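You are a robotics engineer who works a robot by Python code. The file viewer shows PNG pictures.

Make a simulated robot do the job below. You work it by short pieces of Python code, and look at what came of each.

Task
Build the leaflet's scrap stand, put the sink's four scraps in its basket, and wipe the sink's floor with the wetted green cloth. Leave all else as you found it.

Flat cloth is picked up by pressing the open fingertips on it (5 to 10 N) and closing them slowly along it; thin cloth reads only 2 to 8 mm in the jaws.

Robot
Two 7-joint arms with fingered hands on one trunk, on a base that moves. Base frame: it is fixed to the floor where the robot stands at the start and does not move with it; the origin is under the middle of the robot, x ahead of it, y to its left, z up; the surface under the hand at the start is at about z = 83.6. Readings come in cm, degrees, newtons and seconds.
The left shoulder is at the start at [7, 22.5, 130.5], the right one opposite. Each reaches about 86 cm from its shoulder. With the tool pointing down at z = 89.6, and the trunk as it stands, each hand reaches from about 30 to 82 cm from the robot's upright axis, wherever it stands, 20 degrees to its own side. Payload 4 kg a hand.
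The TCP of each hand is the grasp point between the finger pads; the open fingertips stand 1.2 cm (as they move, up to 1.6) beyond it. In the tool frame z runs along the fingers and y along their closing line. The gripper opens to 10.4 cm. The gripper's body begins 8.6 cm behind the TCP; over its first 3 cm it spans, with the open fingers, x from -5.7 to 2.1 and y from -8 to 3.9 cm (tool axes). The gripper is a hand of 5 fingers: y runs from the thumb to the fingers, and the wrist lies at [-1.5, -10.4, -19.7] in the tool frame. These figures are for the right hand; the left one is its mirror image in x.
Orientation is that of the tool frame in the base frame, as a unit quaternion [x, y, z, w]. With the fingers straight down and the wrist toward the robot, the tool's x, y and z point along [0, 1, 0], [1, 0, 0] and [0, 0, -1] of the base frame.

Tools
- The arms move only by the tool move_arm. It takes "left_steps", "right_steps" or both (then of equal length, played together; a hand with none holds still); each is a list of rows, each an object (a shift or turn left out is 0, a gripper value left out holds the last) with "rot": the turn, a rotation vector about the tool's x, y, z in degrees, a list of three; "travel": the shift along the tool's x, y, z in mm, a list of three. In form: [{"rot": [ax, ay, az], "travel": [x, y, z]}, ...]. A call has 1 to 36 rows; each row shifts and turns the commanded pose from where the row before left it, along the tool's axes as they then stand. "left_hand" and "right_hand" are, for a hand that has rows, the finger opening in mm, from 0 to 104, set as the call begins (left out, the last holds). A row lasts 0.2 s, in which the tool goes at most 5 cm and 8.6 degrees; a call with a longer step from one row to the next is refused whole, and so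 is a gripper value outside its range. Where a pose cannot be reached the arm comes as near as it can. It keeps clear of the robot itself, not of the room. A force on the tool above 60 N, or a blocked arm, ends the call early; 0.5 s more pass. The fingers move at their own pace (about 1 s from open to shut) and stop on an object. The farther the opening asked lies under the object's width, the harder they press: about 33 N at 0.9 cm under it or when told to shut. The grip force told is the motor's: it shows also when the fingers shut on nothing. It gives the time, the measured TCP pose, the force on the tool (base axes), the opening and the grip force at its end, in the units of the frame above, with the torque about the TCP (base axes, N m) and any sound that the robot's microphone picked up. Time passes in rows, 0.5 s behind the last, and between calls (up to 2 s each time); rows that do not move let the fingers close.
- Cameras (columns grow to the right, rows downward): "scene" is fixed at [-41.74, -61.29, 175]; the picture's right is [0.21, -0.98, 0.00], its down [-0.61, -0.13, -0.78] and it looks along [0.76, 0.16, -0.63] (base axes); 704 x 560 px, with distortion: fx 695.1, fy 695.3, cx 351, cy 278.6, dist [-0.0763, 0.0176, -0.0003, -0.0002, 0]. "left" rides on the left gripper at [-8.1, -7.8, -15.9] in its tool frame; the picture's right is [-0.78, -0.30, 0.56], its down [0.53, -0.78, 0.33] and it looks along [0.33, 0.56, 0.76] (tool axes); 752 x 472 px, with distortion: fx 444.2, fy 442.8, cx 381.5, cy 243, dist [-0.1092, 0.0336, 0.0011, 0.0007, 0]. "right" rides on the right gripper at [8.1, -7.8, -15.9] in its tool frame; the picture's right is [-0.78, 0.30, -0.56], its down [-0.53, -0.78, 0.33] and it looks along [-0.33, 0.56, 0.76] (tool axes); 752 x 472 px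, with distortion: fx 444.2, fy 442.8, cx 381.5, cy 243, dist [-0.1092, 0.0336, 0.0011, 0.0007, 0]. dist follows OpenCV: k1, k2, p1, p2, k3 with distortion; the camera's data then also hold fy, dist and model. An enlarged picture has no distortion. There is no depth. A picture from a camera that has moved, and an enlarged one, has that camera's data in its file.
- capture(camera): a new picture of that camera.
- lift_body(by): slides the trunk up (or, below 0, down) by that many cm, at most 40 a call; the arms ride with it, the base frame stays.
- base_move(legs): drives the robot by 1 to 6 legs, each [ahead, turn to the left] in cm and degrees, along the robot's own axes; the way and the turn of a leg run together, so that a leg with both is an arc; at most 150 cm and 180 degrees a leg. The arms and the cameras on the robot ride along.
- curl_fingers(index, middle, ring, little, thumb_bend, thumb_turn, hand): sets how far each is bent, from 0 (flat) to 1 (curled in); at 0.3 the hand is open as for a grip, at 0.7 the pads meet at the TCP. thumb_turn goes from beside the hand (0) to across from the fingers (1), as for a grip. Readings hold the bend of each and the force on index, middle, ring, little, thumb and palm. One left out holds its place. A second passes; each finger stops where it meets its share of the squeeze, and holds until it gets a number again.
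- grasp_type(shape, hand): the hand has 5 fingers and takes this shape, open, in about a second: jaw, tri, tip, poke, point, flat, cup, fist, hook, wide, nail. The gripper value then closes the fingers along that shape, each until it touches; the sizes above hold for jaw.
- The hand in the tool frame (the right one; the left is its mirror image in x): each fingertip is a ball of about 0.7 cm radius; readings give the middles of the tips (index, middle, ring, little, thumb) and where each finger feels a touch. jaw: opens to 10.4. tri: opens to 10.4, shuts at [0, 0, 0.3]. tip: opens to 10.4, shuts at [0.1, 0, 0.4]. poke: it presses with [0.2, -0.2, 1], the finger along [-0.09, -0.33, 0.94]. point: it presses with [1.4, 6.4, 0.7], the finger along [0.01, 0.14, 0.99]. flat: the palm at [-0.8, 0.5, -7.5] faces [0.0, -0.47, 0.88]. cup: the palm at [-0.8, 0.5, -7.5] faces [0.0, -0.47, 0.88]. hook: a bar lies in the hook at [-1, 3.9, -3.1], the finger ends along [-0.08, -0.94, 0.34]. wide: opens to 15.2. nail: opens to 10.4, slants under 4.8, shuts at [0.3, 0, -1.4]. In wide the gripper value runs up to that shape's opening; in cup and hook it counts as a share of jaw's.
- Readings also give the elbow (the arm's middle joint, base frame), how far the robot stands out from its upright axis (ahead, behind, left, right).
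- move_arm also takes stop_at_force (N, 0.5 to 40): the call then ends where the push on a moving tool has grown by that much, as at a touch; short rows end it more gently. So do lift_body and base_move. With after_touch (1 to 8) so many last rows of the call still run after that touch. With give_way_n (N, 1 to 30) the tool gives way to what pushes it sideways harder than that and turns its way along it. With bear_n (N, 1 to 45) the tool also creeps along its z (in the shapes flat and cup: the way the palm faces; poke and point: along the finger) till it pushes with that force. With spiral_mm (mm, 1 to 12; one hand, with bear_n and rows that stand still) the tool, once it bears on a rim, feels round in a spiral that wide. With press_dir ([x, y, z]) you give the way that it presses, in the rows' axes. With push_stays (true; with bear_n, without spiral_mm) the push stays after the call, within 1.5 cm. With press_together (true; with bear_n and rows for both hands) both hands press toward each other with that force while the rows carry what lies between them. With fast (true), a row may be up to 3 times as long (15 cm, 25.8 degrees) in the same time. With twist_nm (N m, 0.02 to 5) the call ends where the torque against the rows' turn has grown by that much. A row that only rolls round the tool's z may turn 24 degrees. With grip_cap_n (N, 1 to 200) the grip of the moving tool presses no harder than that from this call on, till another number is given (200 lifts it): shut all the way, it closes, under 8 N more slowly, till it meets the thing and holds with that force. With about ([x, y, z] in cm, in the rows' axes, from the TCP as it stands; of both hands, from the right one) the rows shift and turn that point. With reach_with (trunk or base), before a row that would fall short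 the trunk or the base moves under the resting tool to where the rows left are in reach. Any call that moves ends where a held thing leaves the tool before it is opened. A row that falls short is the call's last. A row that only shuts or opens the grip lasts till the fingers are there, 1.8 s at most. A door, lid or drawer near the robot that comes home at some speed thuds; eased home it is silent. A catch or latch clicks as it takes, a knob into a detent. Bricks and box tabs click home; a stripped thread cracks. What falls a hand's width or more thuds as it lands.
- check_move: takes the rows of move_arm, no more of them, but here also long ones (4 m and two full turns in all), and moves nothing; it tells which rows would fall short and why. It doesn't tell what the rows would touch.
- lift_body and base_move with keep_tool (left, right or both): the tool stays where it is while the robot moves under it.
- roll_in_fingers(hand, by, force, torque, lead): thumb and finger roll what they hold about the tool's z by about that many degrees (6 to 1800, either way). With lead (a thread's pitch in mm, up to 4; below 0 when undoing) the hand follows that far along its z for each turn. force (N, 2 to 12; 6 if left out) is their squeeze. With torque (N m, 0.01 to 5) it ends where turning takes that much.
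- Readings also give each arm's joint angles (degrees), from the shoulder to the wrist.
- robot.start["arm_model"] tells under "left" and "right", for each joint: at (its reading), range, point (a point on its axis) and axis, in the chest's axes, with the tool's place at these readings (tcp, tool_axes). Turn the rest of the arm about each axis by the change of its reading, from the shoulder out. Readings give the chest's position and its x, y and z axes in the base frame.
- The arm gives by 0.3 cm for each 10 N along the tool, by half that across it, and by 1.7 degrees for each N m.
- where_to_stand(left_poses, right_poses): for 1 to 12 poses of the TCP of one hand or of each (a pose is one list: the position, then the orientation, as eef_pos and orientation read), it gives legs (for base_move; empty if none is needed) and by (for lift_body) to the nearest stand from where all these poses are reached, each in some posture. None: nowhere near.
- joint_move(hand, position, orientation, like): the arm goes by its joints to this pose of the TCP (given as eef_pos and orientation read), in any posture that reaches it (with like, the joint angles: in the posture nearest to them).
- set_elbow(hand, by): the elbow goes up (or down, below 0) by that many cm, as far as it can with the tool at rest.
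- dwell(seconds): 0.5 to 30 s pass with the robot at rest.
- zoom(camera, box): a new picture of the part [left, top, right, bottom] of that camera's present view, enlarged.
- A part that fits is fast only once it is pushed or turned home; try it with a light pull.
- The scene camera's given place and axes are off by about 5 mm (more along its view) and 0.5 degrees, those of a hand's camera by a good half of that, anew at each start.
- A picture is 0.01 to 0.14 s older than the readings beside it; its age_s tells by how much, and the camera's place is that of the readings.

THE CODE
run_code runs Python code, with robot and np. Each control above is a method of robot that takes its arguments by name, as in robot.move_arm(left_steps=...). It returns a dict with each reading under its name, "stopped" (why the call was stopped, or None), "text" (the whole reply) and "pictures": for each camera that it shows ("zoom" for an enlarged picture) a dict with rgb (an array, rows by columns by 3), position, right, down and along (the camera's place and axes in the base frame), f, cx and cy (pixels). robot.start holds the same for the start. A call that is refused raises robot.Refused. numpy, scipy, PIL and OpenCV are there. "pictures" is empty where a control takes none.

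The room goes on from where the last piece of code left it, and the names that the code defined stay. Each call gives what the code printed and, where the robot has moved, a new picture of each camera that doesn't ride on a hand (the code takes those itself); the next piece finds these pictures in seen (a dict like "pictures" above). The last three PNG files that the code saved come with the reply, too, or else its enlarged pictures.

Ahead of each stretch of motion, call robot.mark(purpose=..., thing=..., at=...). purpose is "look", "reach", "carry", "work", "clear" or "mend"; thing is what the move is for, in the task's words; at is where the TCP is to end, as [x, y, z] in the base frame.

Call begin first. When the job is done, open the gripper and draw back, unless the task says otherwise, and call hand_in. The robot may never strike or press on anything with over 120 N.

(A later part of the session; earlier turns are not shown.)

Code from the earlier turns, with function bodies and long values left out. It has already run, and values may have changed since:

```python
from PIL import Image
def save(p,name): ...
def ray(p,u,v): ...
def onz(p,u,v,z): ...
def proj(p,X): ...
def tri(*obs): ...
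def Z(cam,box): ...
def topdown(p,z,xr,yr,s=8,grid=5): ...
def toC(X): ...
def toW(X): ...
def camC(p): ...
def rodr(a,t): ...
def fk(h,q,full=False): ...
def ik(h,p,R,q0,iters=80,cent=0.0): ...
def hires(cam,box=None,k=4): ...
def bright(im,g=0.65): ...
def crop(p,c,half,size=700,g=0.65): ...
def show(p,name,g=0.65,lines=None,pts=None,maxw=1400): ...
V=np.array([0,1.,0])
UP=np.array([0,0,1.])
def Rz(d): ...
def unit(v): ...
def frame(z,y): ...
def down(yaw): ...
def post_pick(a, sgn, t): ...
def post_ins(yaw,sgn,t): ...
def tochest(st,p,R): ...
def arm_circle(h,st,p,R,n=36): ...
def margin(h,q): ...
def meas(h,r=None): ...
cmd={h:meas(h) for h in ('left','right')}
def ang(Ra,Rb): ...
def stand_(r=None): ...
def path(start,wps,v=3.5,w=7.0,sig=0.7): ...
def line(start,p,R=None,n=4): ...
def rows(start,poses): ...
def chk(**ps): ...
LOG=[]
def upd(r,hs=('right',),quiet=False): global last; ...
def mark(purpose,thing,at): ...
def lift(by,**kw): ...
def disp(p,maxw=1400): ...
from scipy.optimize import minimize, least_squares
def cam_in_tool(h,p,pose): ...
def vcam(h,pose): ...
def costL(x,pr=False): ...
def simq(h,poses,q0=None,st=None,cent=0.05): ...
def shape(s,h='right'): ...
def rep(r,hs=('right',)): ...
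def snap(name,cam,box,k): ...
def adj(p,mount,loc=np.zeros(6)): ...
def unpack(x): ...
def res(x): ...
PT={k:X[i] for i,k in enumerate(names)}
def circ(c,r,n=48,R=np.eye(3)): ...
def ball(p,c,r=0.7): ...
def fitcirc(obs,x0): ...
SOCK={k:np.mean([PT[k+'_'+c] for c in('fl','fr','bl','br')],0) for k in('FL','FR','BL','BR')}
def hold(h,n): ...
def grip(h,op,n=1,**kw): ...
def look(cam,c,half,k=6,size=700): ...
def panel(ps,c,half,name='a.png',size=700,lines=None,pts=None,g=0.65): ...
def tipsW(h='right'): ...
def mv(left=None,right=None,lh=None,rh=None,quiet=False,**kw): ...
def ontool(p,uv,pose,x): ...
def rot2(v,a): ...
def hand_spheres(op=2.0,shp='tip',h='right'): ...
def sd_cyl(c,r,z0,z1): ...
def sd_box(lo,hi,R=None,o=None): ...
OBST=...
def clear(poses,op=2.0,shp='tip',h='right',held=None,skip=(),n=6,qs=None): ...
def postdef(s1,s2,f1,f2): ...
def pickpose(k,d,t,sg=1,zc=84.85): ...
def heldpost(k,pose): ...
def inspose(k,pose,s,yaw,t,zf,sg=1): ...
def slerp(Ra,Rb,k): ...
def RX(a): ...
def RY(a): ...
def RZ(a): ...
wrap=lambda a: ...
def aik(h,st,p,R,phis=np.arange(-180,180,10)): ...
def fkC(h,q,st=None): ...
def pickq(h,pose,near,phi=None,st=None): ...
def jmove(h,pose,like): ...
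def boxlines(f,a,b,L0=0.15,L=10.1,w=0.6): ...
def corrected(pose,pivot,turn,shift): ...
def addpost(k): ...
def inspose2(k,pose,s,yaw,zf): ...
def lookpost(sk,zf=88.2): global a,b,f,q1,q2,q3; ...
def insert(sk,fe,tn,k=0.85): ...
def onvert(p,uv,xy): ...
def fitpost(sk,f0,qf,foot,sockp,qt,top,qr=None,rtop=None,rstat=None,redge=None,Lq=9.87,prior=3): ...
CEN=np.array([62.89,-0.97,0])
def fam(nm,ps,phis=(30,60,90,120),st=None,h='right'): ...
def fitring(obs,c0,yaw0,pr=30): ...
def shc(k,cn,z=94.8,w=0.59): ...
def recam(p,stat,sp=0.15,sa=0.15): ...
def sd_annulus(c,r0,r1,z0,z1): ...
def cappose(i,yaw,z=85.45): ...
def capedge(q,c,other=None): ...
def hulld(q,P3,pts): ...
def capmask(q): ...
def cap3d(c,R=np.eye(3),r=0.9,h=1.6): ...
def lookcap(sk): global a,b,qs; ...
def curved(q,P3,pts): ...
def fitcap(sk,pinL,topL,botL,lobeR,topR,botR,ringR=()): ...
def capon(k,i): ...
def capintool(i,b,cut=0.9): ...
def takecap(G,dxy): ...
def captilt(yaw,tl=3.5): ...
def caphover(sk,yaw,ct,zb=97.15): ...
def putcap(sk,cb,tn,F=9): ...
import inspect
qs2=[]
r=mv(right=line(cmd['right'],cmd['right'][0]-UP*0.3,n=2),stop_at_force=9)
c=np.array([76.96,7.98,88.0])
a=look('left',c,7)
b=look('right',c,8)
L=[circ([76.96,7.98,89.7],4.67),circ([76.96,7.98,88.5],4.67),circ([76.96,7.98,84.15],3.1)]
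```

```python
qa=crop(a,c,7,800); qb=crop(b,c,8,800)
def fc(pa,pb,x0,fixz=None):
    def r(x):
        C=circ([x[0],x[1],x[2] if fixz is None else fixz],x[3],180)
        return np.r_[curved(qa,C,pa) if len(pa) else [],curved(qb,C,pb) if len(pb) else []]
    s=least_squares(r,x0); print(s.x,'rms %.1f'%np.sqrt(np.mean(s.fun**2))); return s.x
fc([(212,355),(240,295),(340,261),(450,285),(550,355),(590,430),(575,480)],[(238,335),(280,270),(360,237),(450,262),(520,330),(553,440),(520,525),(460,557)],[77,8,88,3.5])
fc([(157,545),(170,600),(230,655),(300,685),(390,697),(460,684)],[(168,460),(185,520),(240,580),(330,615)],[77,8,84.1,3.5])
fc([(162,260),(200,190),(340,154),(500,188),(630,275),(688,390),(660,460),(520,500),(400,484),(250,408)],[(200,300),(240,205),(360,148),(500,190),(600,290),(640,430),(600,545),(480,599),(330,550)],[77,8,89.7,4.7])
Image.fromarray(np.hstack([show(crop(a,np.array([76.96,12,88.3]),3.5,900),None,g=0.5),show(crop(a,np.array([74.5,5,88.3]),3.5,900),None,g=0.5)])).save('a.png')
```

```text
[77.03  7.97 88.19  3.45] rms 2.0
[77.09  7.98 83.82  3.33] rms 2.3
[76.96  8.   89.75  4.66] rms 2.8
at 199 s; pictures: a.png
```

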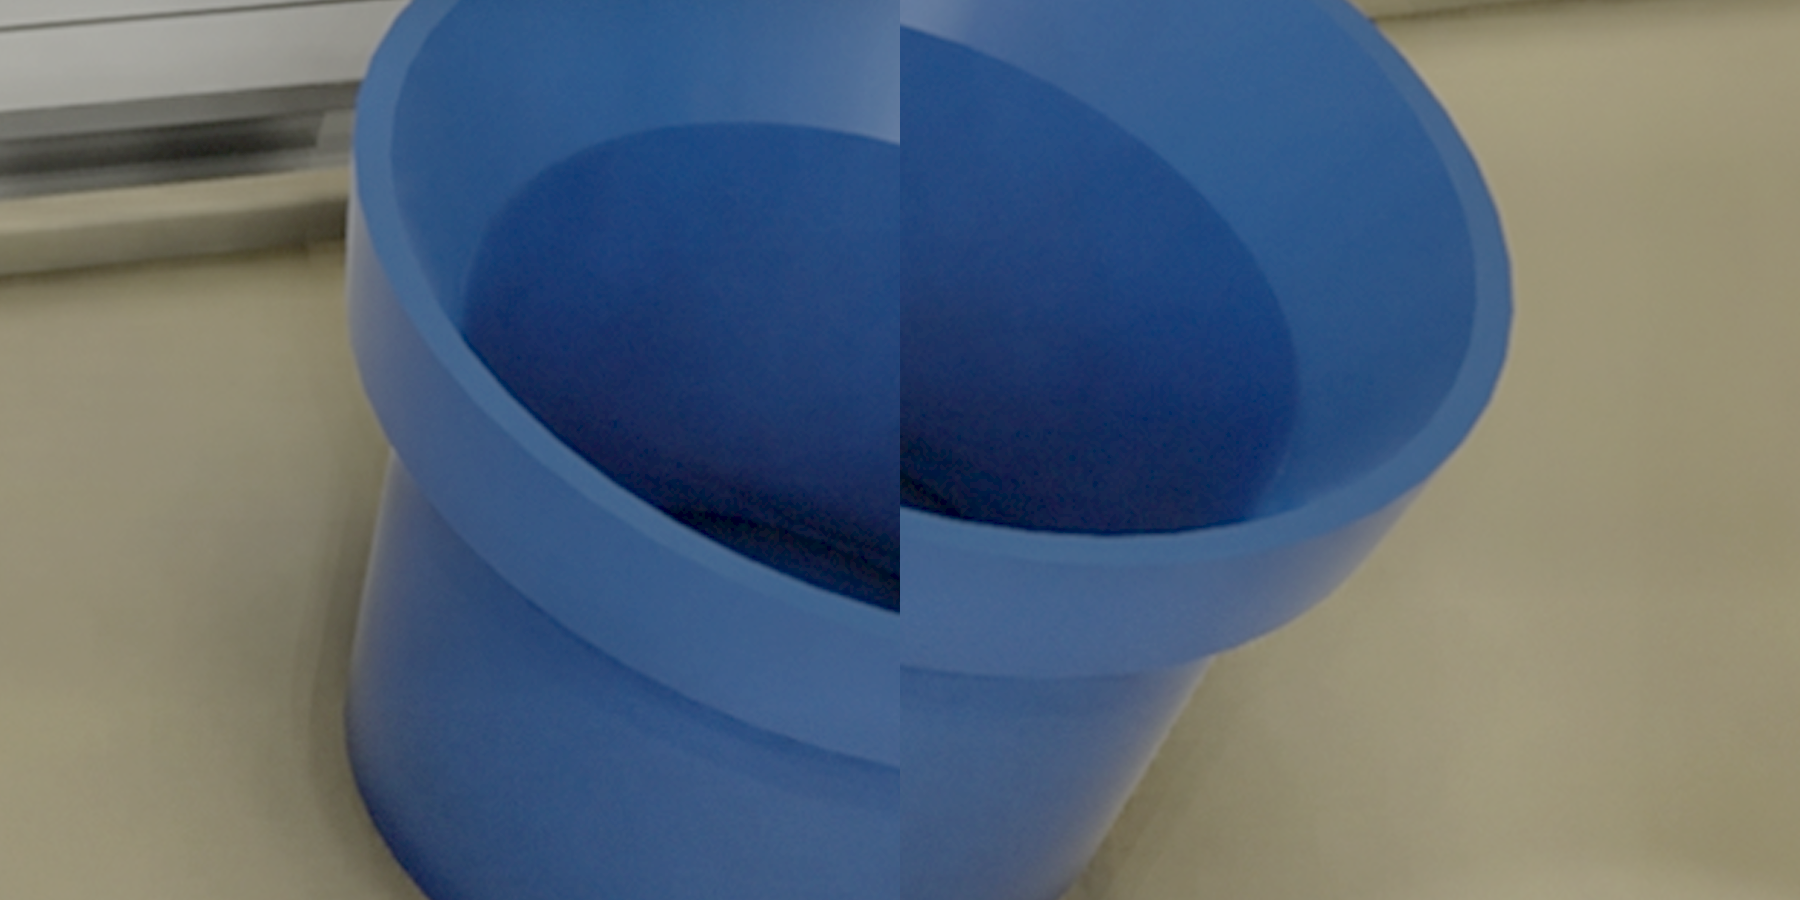

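```python
BK=np.array([77.0,7.99,89.88])
Rb=down(3)
Gb=(BK-UP*0.2-Rb@np.array([0.1,0,0]),Rb)
c0=cmd['right']
p=[(c0[0]+UP*0.35,c0[1]),(c0[0]+UP*0.6,c0[1])]
p+=path(p[-1],[(np.array([67.9,4.3,100.0]),c0[1]),(np.array([76.2,7.6,99.8]),Rb),(Gb[0]+UP*2.0,Rb)],v=3.2)
for x in p: print(x[0])
print(chk(right=p+[Gb])['text']); print(clear(p[3:]+[Gb],10.4,'tip','right'))
print(simq('right',p+[Gb],cent=0.02)[[0,4,-1]])
print([l['right_fingertips'] for c,l in LOG if l['right_shape']=='tip' and l['right_width']>6][:3])
```

```text
[67.56  4.07 96.82]
[67.56  4.07 97.07]
[67.63  4.11 97.45]
[68.21  4.38 98.76]
[70.13  5.18 99.77]
[72.93  6.3  99.82]
[75.32  7.25 99.05]
[76.41  7.67 96.76]
[76.79  7.81 93.87]
[76.97  7.88 92.08]
[77.01  7.89 91.68]
every row is in reach
right fingertips at the last pose, as now bent (base frame): [[60.9, -49.6, 89.4], [59.3, -49.3, 95.6], [58.0, -50.4, 96.3], [57.1, -51.3, 96.9], [58.9, -47.9, 89.6]]
[('basket', (0.45, 'f0tip', 8)), ('basket_lo', (1.81, 'thumbtip', 8)), ('pinBL', (1.99, 'thumbtip', 2)), ('ringtop', (2.11, 'thumbtip', 0)), ('pinFL', (2.65, 'thumbtip', 0)), ('lobeBL', (3.04, 'thumb', 5))]
[[ 68.53  76.07 -87.19 108.67  40.48 -69.36  85.87   0.  ]
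 [ 66.41  74.11 -78.2  104.14  44.1  -72.03  79.24   0.  ]
 [ 54.55  59.39 -71.69  77.24  38.4  -58.72  74.55   0.  ]]
[[[0.16, 5.82, 0.21], [-0.94, -0.4, -4.25], [-2.57, -0.67, -5.46], [-3.7, -0.93, -6.27], [0.01, -5.93, 0.05]], [[0.16, 5.82, 0.21], [-0.87, -0.39, -4.7], [-2.57, -0.67, -5.46], [-3.7, -0.93, -6.27], [0.02, -5.97, 0.13]], [[0.0, 5.68, 0.32], [-0.93, -0.41, -4.71], [-2.5, -0.72, -5.49], [-3.59, -0.99, -6.15], [0.12, -5.84, 0.21]]]
at 199 s; pictures: scene
```

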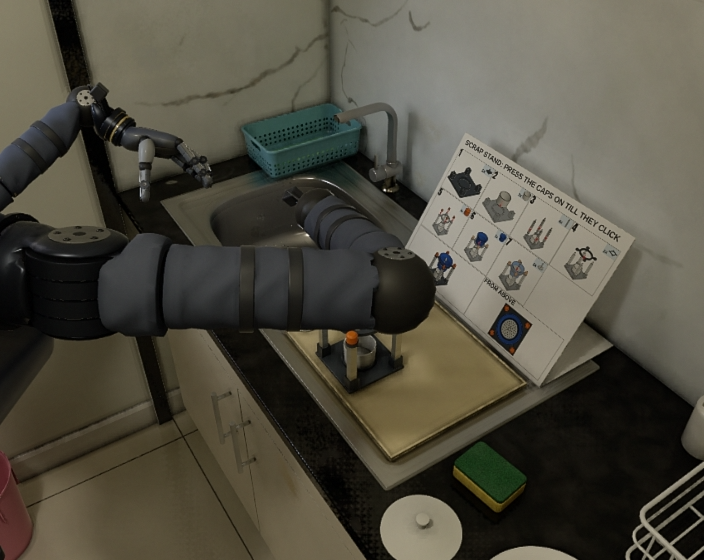

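```python
Gb=(np.array([*Gb[0][:2],89.55]),Rb)
mark('reach','scrap stand: basket',Gb[0])
r=mv(right=p,rh=104); print(r['right_fingertips'])
c=np.array([76.96,7.98,89.5]); a=look('left',c,7.5); b=look('right',c,8)
T=tipsW('right'); print(T)
qa=crop(a,c,7.5,800); qb=crop(b,c,8,800)
L=[circ([76.98,7.99,89.75],4.66)]
Image.fromarray(np.hstack([show(qa,None,lines=L+[ball(qa,T[0],0.7),ball(qa,T[4],0.7)]),show(qb,None,lines=L+[ball(qb,T[0],0.7),ball(qb,T[4],0.7)])])).save('a.png')
```

```text
t=201.6  chest z 128.2
  > right joints allow a turn about the tool's z of: [90.0, -40.0]
  right p [76.84  7.76 91.55] d_cmd [-0.16 -0.13 -0.13] rot [-0.17  0.19  0.26] F [ 0.49 -0.64 -0.6 ] T [-0.    0.03  0.05] w 10.19 g 0.1
    ff [0.0, 0.0, 0.1, 0.0, 0.0, 0.0] q [71.9, 62.1, -93.9, 80.4, 45.4, -56.4, 79.9] elb [ 52.28 -19.27 122.4 ]
[[-0.04, 5.69, 0.32], [-0.8, -0.41, -4.7], [-2.49, -0.69, -5.54], [-3.66, -0.78, -6.18], [0.01, -6.0, 0.21]]
[[82.52  8.04 91.21]
 [76.49  6.95 96.25]
 [76.31  5.25 97.1 ]
 [76.29  4.08 97.74]
 [70.85  7.42 91.36]]
at 202 s; pictures: scene, a.png
```

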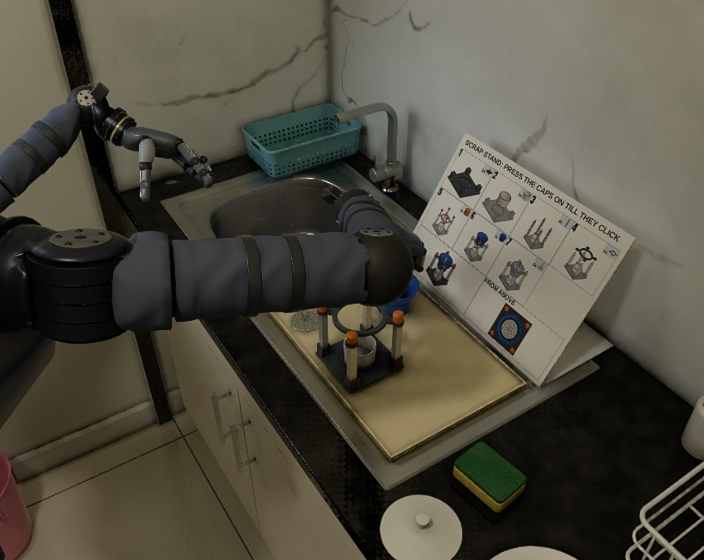

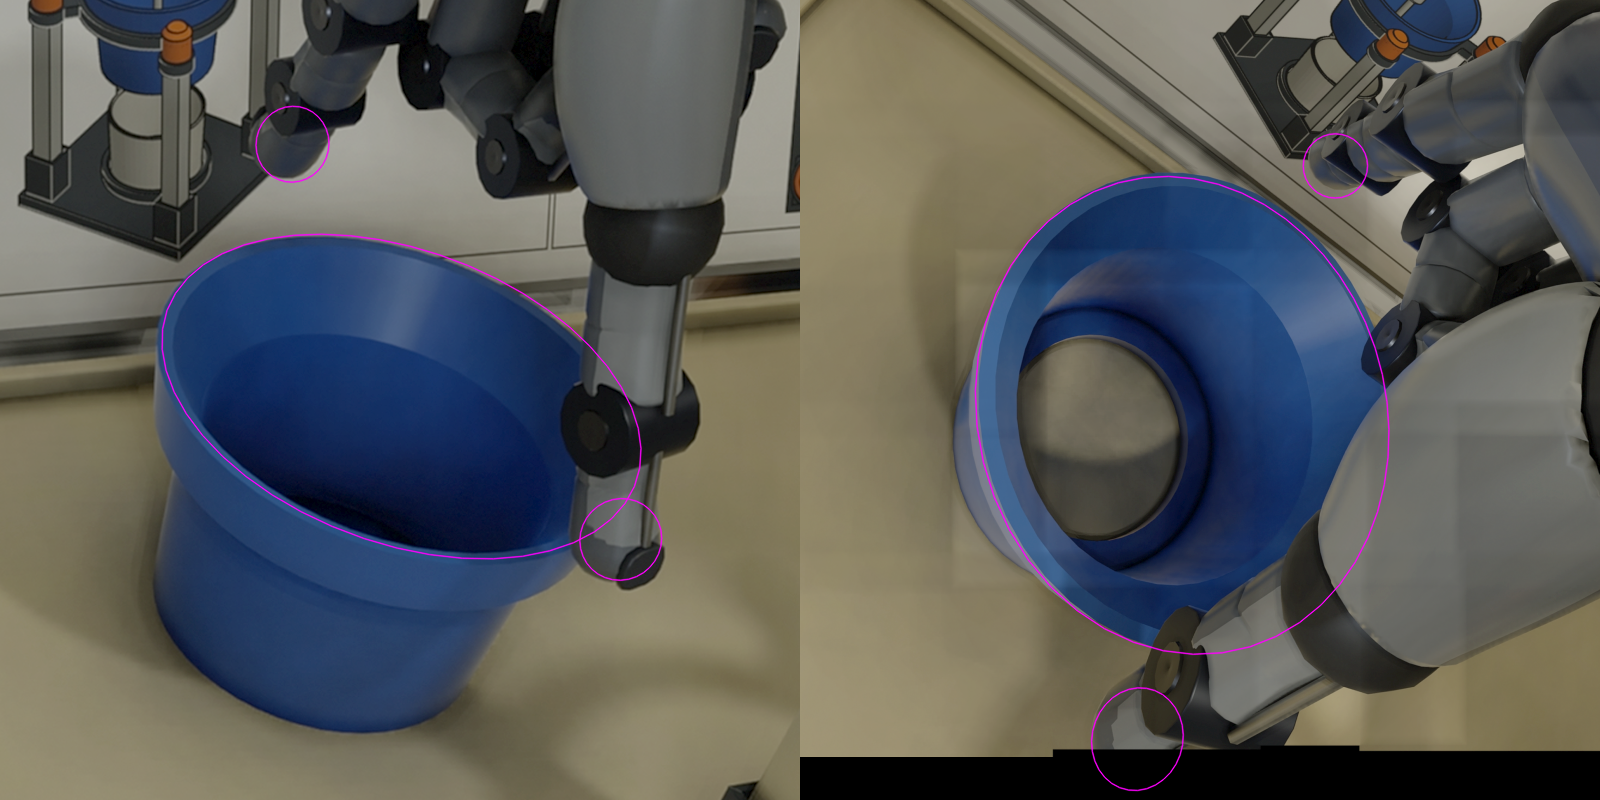

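```python
g=Gb[0]+np.array([0.22,0.15,0]); Gb=(g,Rb)
p=line(cmd['right'],g+UP*1.3,n=1)+line((g+UP*1.3,Rb),g,n=3)
r=mv(right=p,stop_at_force=3.5)
if cmd['right'][0][2]<89.7:
    r=grip('right',0,n=2,grip_cap_n=7); print(r['right_fingertips']); T=tipsW('right'); print(T[[0,4]])
a=look('left',c,7.5); b=look('right',c,8); T=tipsW('right')
qa=crop(a,c,7.5,800); qb=crop(b,c,8,800)
Image.fromarray(np.hstack([show(qa,None,lines=L+[ball(qa,T[0],0.7),ball(qa,T[4],0.7)]),show(qb,None,lines=L+[ball(qb,T[0],0.7),ball(qb,T[4],0.7)])])).save('a.png')
```

```text
t=203.2  chest z 128.2
  > right joints allow a turn about the tool's z of: [80.0, -30.0]
  right p [77.07  7.96 89.56] d_cmd [-0.15 -0.08  0.01] rot [-0.17  0.19  0.26] F [-0.49 -0.64 -0.1 ] T [-0.03 -0.01 -0.03] w 10.19 g 0.0
    ff [0.0, 0.0, 0.1, 0.0, 0.0, 0.0] q [69.7, 60.3, -94.1, 77.6, 44.2, -54.1, 81.1] elb [ 52.28 -18.26 121.78]
t=204.5  chest z 128.2
  > left_mean force: [0.08, 0.04, -0.04]
  > right_mean force: [0.15, -0.02, 0.53]
  > right_touch: [[0.03, 4.46, -0.24], -, -, -, [0.14, -4.7, -0.12]]
  > right joints allow a turn about the tool's z of: [80.0, -30.0]
  right p [77.1   7.96 89.6 ] d_cmd [-0.12 -0.08  0.05] rot [-0.17  0.19  0.16] F [-0.49  0.21  0.7 ] T [-0.04 -0.04  0.01] w 9.24 g 6.6
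    ff [6.3, 0.0, 0.0, 0.1, 6.1, 0.0] q [69.7, 60.3, -94.1, 77.5, 44.3, -54.1, 81.0] elb [ 52.28 -18.26 121.78]
[[-0.01, 5.12, 0.31], [-0.73, -0.26, -5.43], [-2.5, -0.71, -6.17], [-3.62, -0.87, -6.64], [0.02, -5.37, 0.3]]
[[82.21  8.23 89.27]
 [71.74  7.69 89.32]]
at 204 s; pictures: scene, a.png
```

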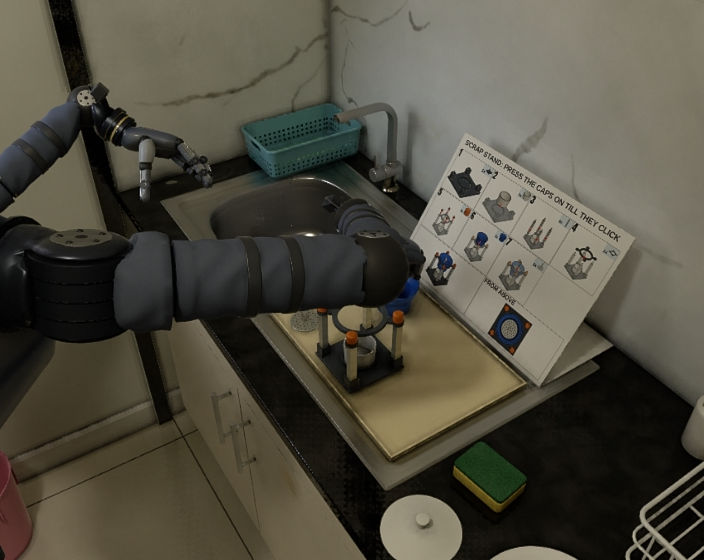

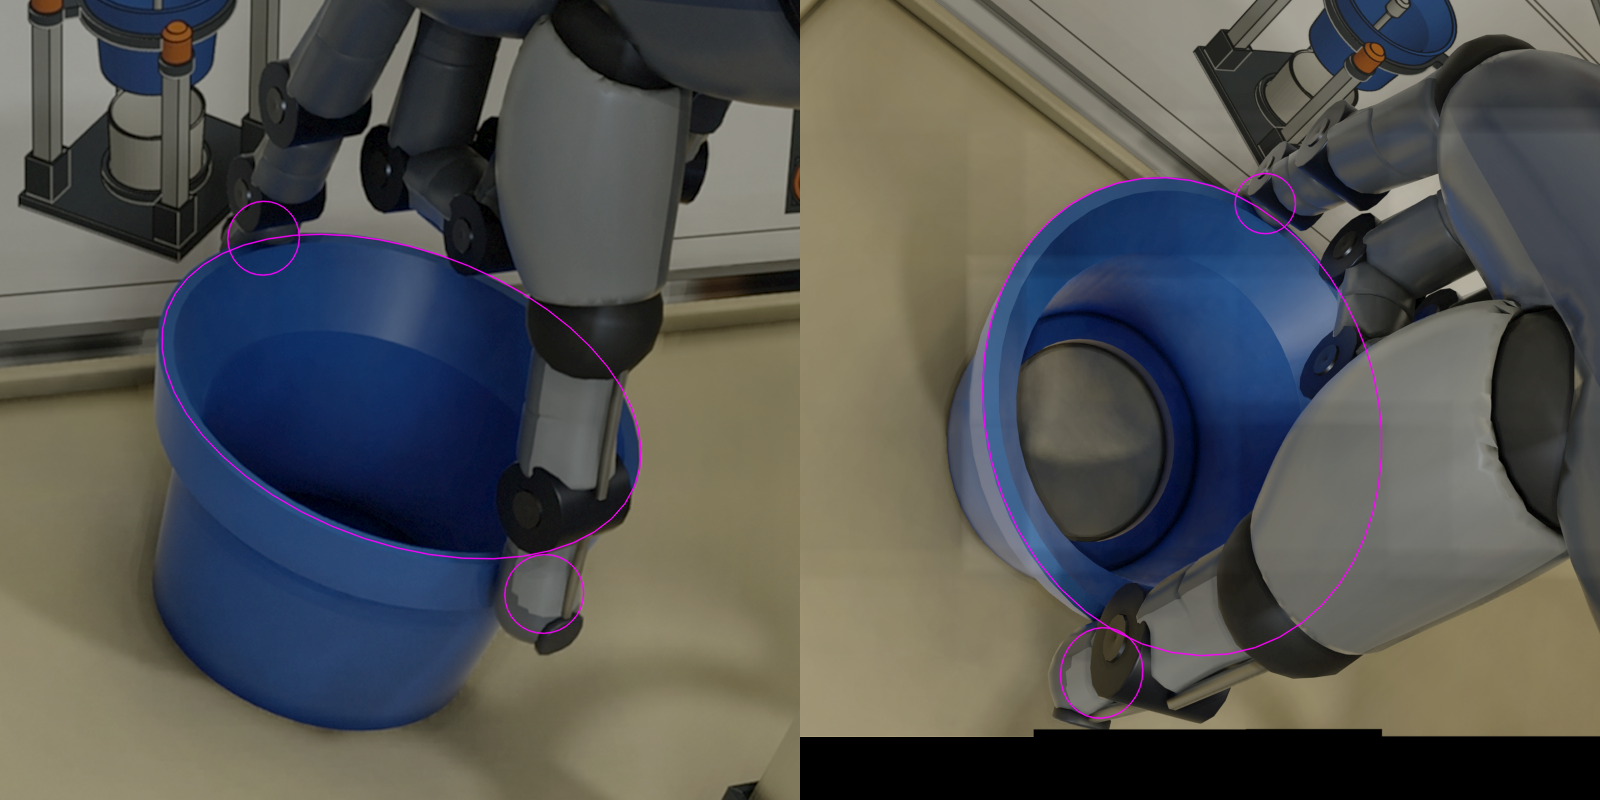

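```python
bt=np.array([0.06,-0.12,-0.2])  # rim centre in the tool
Rc=down(3)
Hb=(np.array([CEN[0],CEN[1],102.4])-Rc@bt,Rc)
c0=cmd['right']
p=[(c0[0]+UP*0.5,c0[1])]
p+=path(p[-1],[(c0[0]+UP*11.5+np.array([-0.3,-0.2,0]),Rb),(np.array([73.5,5.8,104.6]),Rb),(Hb[0]+UP*2.4,Rc),Hb],v=3.3)
for x in p: print(x[0])
bp=np.vstack([circ([bt[0],bt[1],bt[2]+z],rr,24) for z,rr in [(0,4.66),(1.25,4.45),(1.3,3.7),(3.5,3.55),(5.75,3.35)]])
fin=(Hb[0]-UP*5.4,Rc)
print(chk(right=p+[fin])['text']); print(clear(p[2:],9.2,'tip','right',held=(bp,0.05),skip=('basket','basket_lo')))
print(clear([fin],9.2,'tip','right',skip=('basket','basket_lo')))
print(simq('right',p+[fin],cent=0.02)[[0,4,7,-2,-1]])
```

```text
[77.23  8.04 90.05]
[77.21  8.03 90.48]
[77.16  8.   92.4 ]
[77.07  7.94 95.56]
[76.85  7.8  98.85]
[ 75.85   7.2  101.71]
[ 73.83   5.97 103.71]
[ 71.24   4.33 104.5 ]
[ 68.44   2.51 104.6 ]
[ 65.69   0.72 104.51]
[ 63.68  -0.59 103.76]
[ 63.06  -0.99 102.57]
[ 63.01  -1.02 102.2 ]
every row is in reach
right fingertips at the last pose, as now bent (base frame): [[47.5, -48.7, 96.5], [42.9, -45.6, 102.3], [41.6, -46.7, 103.1], [40.7, -47.4, 103.6], [39.7, -41.6, 96.6]]
[('ringtop', (1.16, 'held', 10)), ('pinBL', (1.75, 'held', 5)), ('pinBR', (2.22, 'held', 9)), ('pinFL', (2.24, 'held', 10)), ('pinFR', (2.24, 'held', 10)), ('lobeBR', (2.3, 'held', 10))]
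[('ringtop', (0.24, 'thumbtip', 0)), ('pinBL', (2.19, 'f0', 0)), ('pinBR', (2.32, 'f3', 0)), ('lobeFR', (2.59, 'thumbtip', 0)), ('lobeBL', (2.59, 'f0tip', 0)), ('pinFR', (2.6, 'thumbtip', 0))]
[[ 68.14  60.5  -91.02  77.54  43.8  -55.05  80.     0.  ]
 [ 70.22  65.51 -79.78  85.95  47.04 -66.84  72.26   0.  ]
 [ 70.47  76.25 -74.28 104.49  49.26 -76.29  74.75   0.  ]
 [ 59.72  89.64 -72.35 124.48  45.03 -74.29  86.24   0.  ]
 [ 53.62  86.85 -75.83 121.46  37.21 -69.05  91.95   0.  ]]
at 204 s; pictures: scene
```

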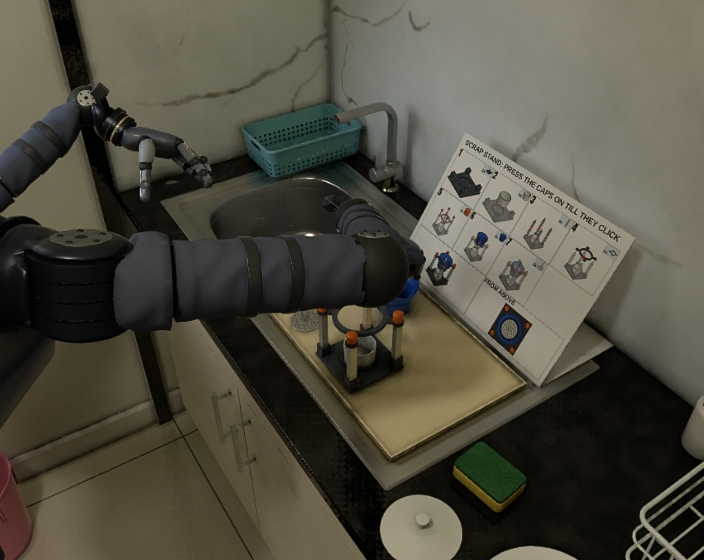

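```python
p=[(c0[0]+UP*0.5,c0[1])]
p+=path(p[-1],[(c0[0]+UP*12.5+np.array([-0.3,-0.2,0]),Rb),(np.array([74,6.1,105.2]),Rb),(Hb[0]+UP*2.8,Rc),Hb],v=3.3)
mark('carry','scrap stand: basket',fin[0])
r=mv(right=p)
c=CEN*[1,1,0]+UP*98.5; a=look('left',c,7.5); b=look('right',c,8)
pr,Rr=meas('right'); top=pr+Rr@bt-UP*0.15
qa=crop(a,c,7.5,900); qb=crop(b,c,8,900)
L=[circ(top,4.66),circ(top-UP*5.75,3.33),(circ(CEN*[1,1,0]+UP*95.55,4.77),(0,255,0)),(circ(CEN*[1,1,0]+UP*95.55,3.85),(0,255,0))]
Image.fromarray(np.hstack([show(qa,None,lines=L),show(qb,None,lines=L)])).save('a.png'); print(top,CEN)
```

```text
t=207.7  chest z 128.6
  > right_touch: [[0.02, 4.48, -0.1], -, -, -, [0.14, -4.8, 0.06]]
  > right joints allow a turn about the tool's z of: [100.0, -230.0]
  right p [ 62.9   -1.05 102.24] d_cmd [-0.12 -0.03  0.04] rot [-0.17  0.19  0.16] F [-0.92 -0.64 -0.7 ] T [-0.01 -0.01 -0.01] w 9.53 g 7.1
    ff [6.1, 0.0, 0.1, 0.1, 6.0, 0.1] q [74.2, 89.6, -87.5, 124.6, 44.6, -74.0, 86.5] elb [ 45.91 -32.75 128.38]
[ 62.77  -1.   102.29] [62.89 -0.97  0.  ]
at 208 s; pictures: scene, a.png
```

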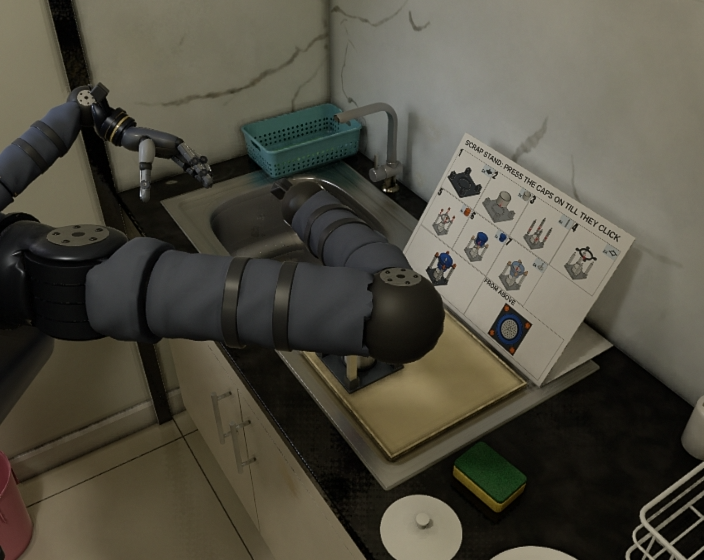

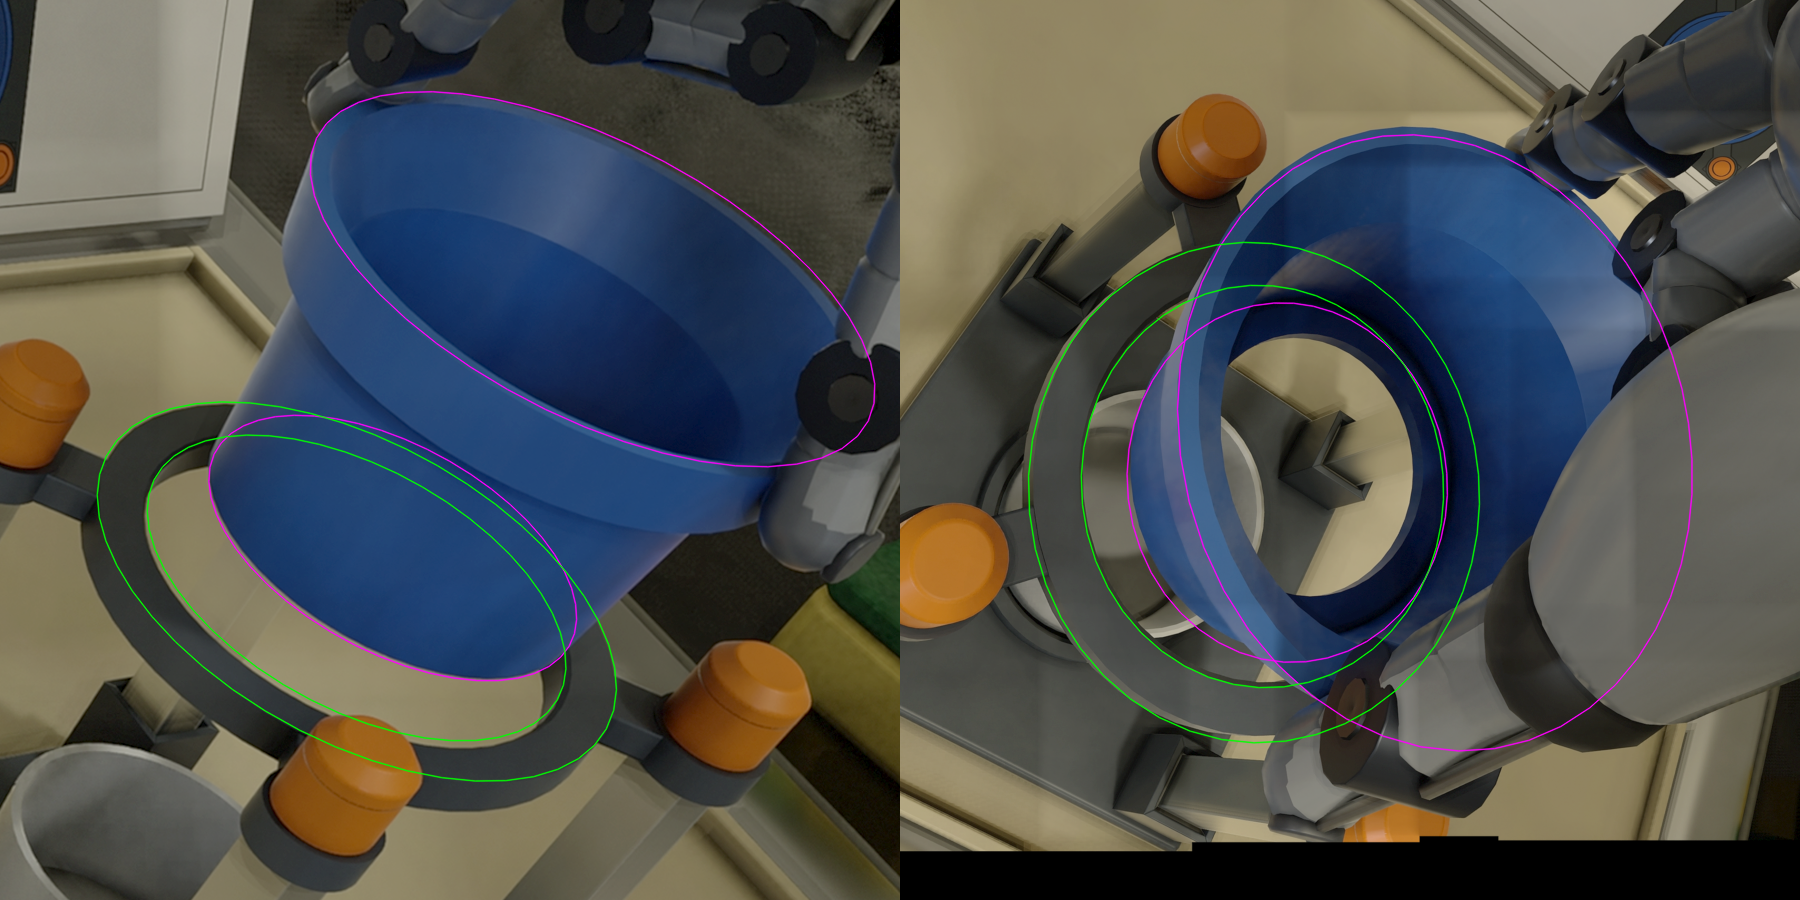

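```python
c0=cmd['right']; e=c0[0]+np.array([0.06,0,-5.75])
p=line(c0,e+UP*0.9,n=10)+line((e+UP*0.9,c0[1]),e,n=4)
r=mv(right=p,stop_at_force=3.5)
c=CEN*[1,1,0]+UP*95; a=look('left',c,7.5); b=look('right',c,8)
top=CEN*[1,1,0]+UP*96.8
qa=crop(a,c,7.5,900); qb=crop(b,c,8,900)
L=[circ(top,4.66),circ(top-UP*5.75,3.33),(circ(CEN*[1,1,0]+UP*95.55,4.77),(0,255,0))]
Image.fromarray(np.hstack([show(qa,None,lines=L),show(qb,None,lines=L)])).save('a.png')
```

```text
t=211.2 STOPPED: stopped in row 14 (right hand): the force on the tool changed by as much as was asked; the commanded pose now lies on the row's line, as far along as the tool got chest z 128.6
  > right_touch: [[0.04, 4.38, -0.04], -, -, -, [0.17, -4.76, -0.12]]
  > right joints allow a turn about the tool's z of: [100.0, -50.0]
  > stopped in row 14 (right hand): the force on the tool changed by as much as was asked; the commanded pose now lies on the row's line, as far along as the tool got
  right p [63.03 -1.   96.87] d_cmd [-0.04  0.02 -0.  ] rot [-0.13  0.3   0.16] F [-0.28 -0.42  0.8 ] T [ 0.02 -0.01  0.  ] w 9.54 g 7.2
    ff [6.3, 0.0, 0.0, 0.0, 6.3, 0.0] q [68.1, 86.8, -91.1, 121.2, 37.3, -68.3, 92.5] elb [ 46.87 -31.66 127.22]
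at 211 s; pictures: scene, a.png
```

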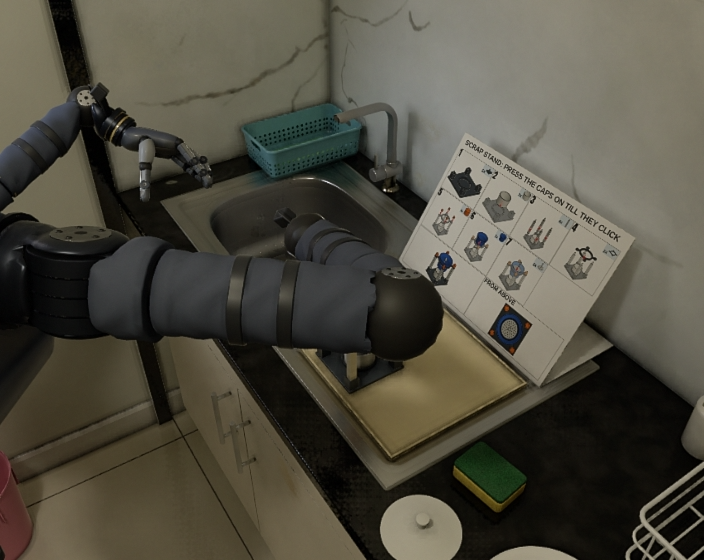

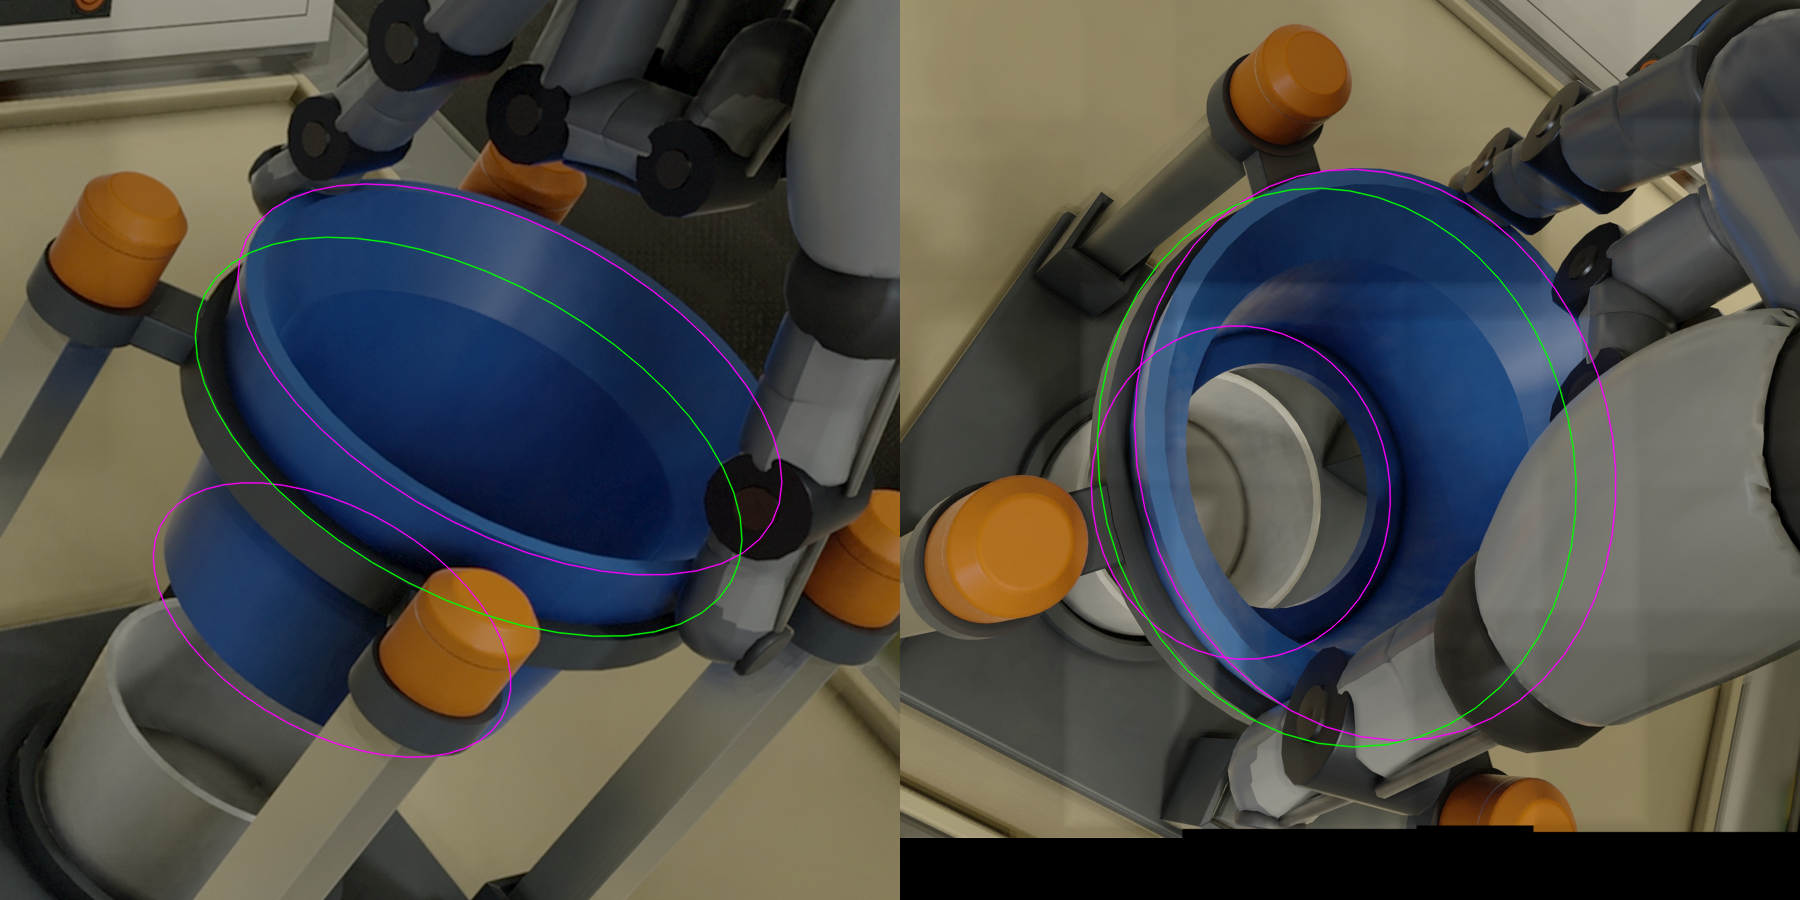

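```python
OBST.pop('basket'); OBST.pop('basket_lo'); OBST['basket']=sd_annulus(CEN,4.2,4.67,95.5,97.0) if True else None
K=PT['knob']; c=K-UP*2.5; a=look('left',c,4.5); b=look('right',c,4.5)
L=[circ(K,0.62),circ(K-UP*1.2,0.62),circ([K[0],K[1],84.3],2.9)]
qa=crop(a,c,4.5,900); qb=crop(b,c,4.5,900)
Image.fromarray(np.hstack([show(qa,None,lines=L),show(qb,None,lines=L)])).save('a.png')
Rk=down(5); Gk=(np.array([K[0],K[1],89.35])-Rk@np.array([0.05,-0.1,0]),Rk)
c0=cmd['right']
p1=hold('right',1)+path(c0,[(c0[0]+UP*3.6,c0[1]),(c0[0]+np.array([-1,5,4.0]),Rk)],v=3)
p2=path(p1[-1],[(Gk[0]+UP*10+V*-1,Rk),(Gk[0]+UP*2.2,Rk)],v=3.5)
print(len(p1),len(p2)); print(chk(right=p1+p2+[Gk])['text']); print(clear(p1[2:],10.4,'tip','right'),clear(p2,6,'tip','right'),clear([Gk],2.8,'tip','right'))
print(simq('right',p1+p2+[Gk],cent=0.02)[[0,4,7,-2,-1]]); print(meas('left'))
```

```text
7 8
every row is in reach
right fingertips at the last pose, as now bent (base frame): [[55.8, -36.4, 88.9], [51.1, -33.5, 95.3], [49.9, -34.7, 95.9], [49.1, -35.5, 96.4], [47.7, -29.5, 89.1]]
[('basket', (0.84, 'thumbtip', 0)), ('ringtop', (2.04, 'thumbtip', 0)), ('pinBL', (2.45, 'f0tip', 2)), ('pinFL', (2.81, 'thumbtip', 3)), ('pinFR', (3.04, 'thumbtip', 0)), ('lobeBL', (3.37, 'f0tip', 0))] [('pinFL', (2.45, 'thumbtip', 1)), ('sieve', (2.59, 'thumbtip', 7)), ('pinBL', (2.81, 'f0tip', 0)), ('basket', (3.11, 'f0tip', 0)), ('lobeFL', (3.81, 'f3', 6)), ('postFL', (4.23, 'f3', 7))] [('sieve', (0.6, 'thumbtip', 0)), ('pinFL', (3.84, 'palm', 0)), ('sievedisc', (3.95, 'thumbtip', 0)), ('lobeFL', (4.03, 'f3', 0)), ('basket', (4.12, 'palm', 0)), ('rimF', (4.18, 'thumbtip', 0))]
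[[ 65.85  86.86 -89.   121.11  36.98 -68.12  92.77   0.  ]
 [ 63.61  83.46 -78.31 122.92  41.8  -76.08  89.1    0.  ]
 [ 61.    79.72 -74.34 122.31  41.37 -79.09  89.13   0.  ]
 [ 50.66  58.66 -72.94 109.5   28.21 -82.38  95.57   0.  ]
 [ 47.96  57.38 -72.77 107.2   25.79 -80.38  96.21   0.  ]]
(array([ 46.12,  33.84, 108.07]), array([[ 0.08,  0.99, -0.07],
       [ 0.65, -0.11, -0.75],
       [-0.75,  0.01, -0.66]]))
at 211 s; pictures: scene, a.png
```

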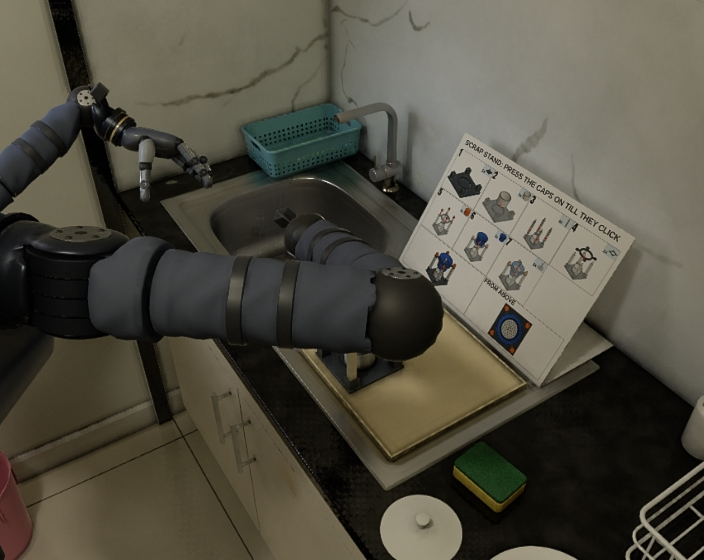

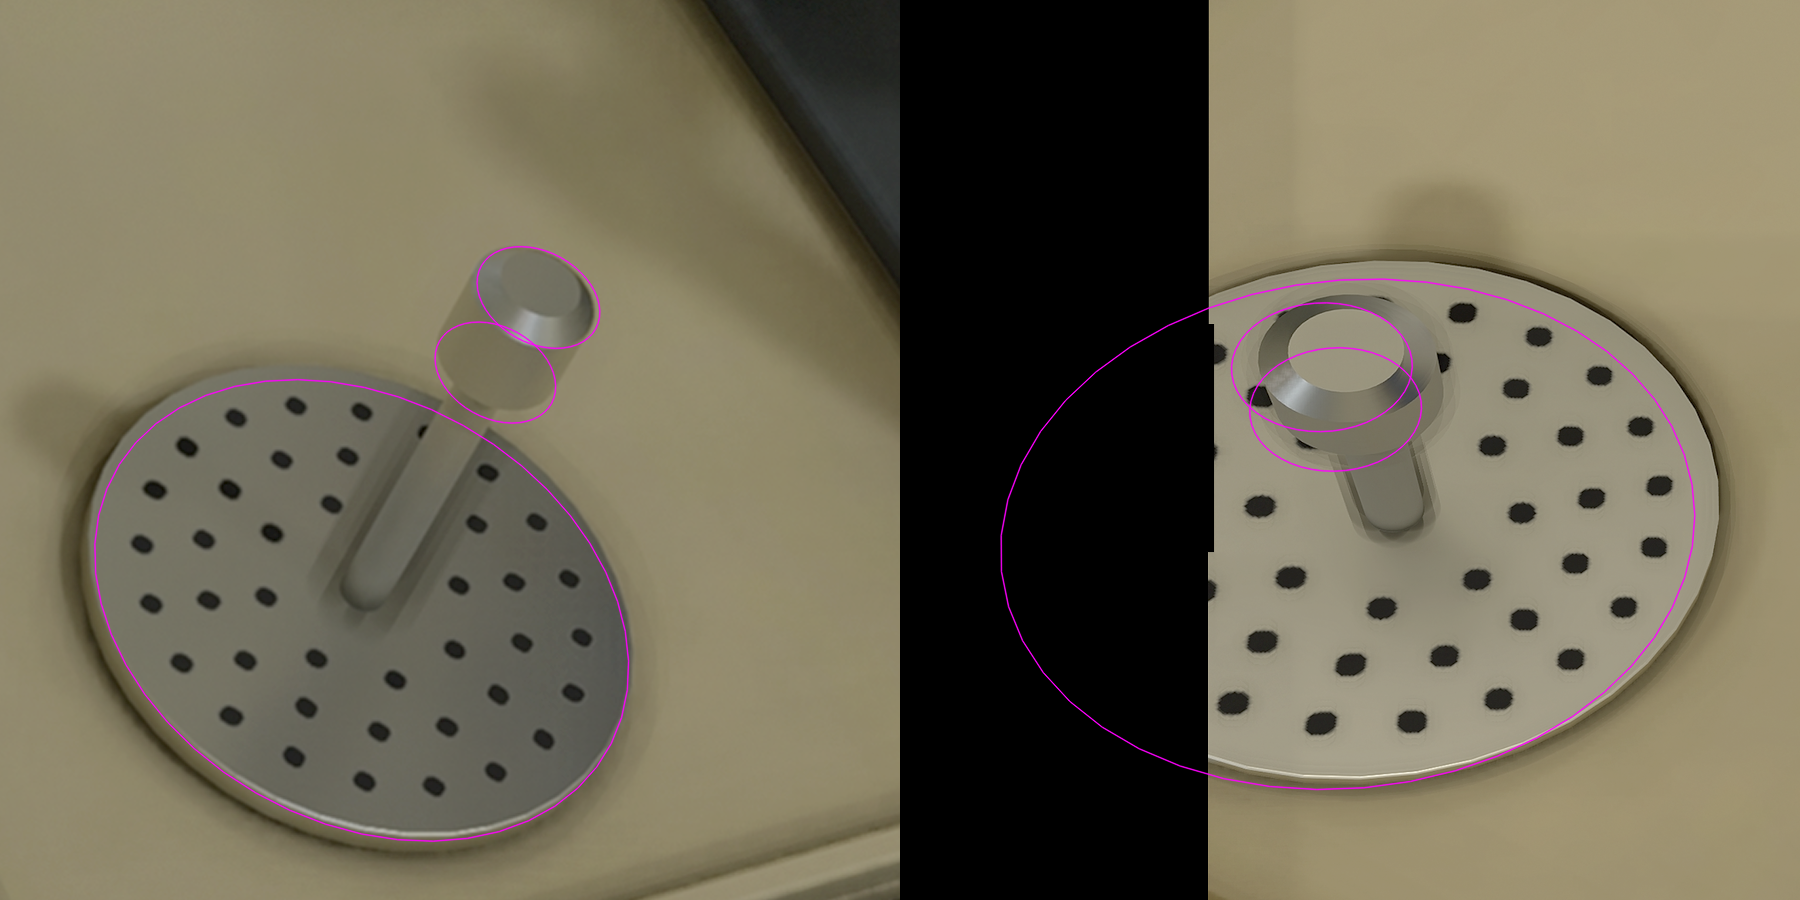

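```python
K=np.array([60.08,13.32,89.6]); Gk=(np.array([K[0],K[1],89.45])-Rk@np.array([0.05,-0.15,0]),Rk)
p1=hold('right',1)+path(c0,[(c0[0]+UP*3.8,c0[1])],v=2.5)
mark('clear','scrap stand: basket',p1[-1][0])
r=mv(right=p1,rh=104)
p2=path(cmd['right'],[(Gk[0]*[1,1,0]+UP*100.5+V*-1,Rk),(Gk[0]+UP*2.2,Rk)],v=3.5)
mark('reach','scrap stand: sieve',Gk[0])
r=mv(right=p2,rh=26); print(r['right_fingertips'])
c=K; a=look('left',c,3.5); b=look('right',c,4)
T=tipsW('right'); L=[circ(K,0.4),circ(K-UP*1.2,0.62),circ([K[0],K[1],84.3],2.95)]
qa=crop(a,c,3.5,800); qb=crop(b,c,4,800)
Image.fromarray(np.hstack([show(qa,None,lines=L+[ball(qa,T[0],0.7),ball(qa,T[4],0.7)]),show(qb,None,lines=L+[ball(qb,T[0],0.7),ball(qb,T[4],0.7)])])).save('a.png'); print(T[[0,4]])
```

```text
t=213.8  chest z 128.6
  > right joints allow a turn about the tool's z of: [100.0, -230.0]
  right p [ 63.15  -1.07 100.81] d_cmd [ 0.08 -0.04  0.14] rot [-0.17  0.19  0.26] F [-0.42  0.14  0.4 ] T [0.01 0.01 0.03] w 10.24 g 0.0
    ff [0.0, 0.0, 0.0, 0.1, 0.1, 0.0] q [71.0, 88.8, -87.2, 123.4, 42.6, -72.1, 88.0] elb [ 46.14 -32.48 127.83]
t=215.9  chest z 128.9
  > right joints allow a turn about the tool's z of: [90.0, -60.0]
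  right p [60.2  13.27 91.83] d_cmd [-0.03 -0.02  0.18] rot [-0.07  0.15 -0.2 ] F [ 0.49 -0.21  0.1 ] T [-0.    0.01 -0.05] w 2.84 g 0.1
    ff [0.0, 0.1, 0.0, 0.1, 0.1, 0.1] q [64.9, 59.6, -90.7, 109.4, 32.4, -78.7, 102.3] elb [ 51.91 -18.43 121.22]
[[0.1, 1.97, 0.36], [-0.83, -0.35, -4.67], [-2.5, -0.69, -5.48], [-3.66, -0.86, -6.21], [-0.02, -2.08, 0.32]]
[[62.16 13.53 91.46]
 [58.13 13.07 91.52]]
at 216 s; pictures: scene, a.png
```

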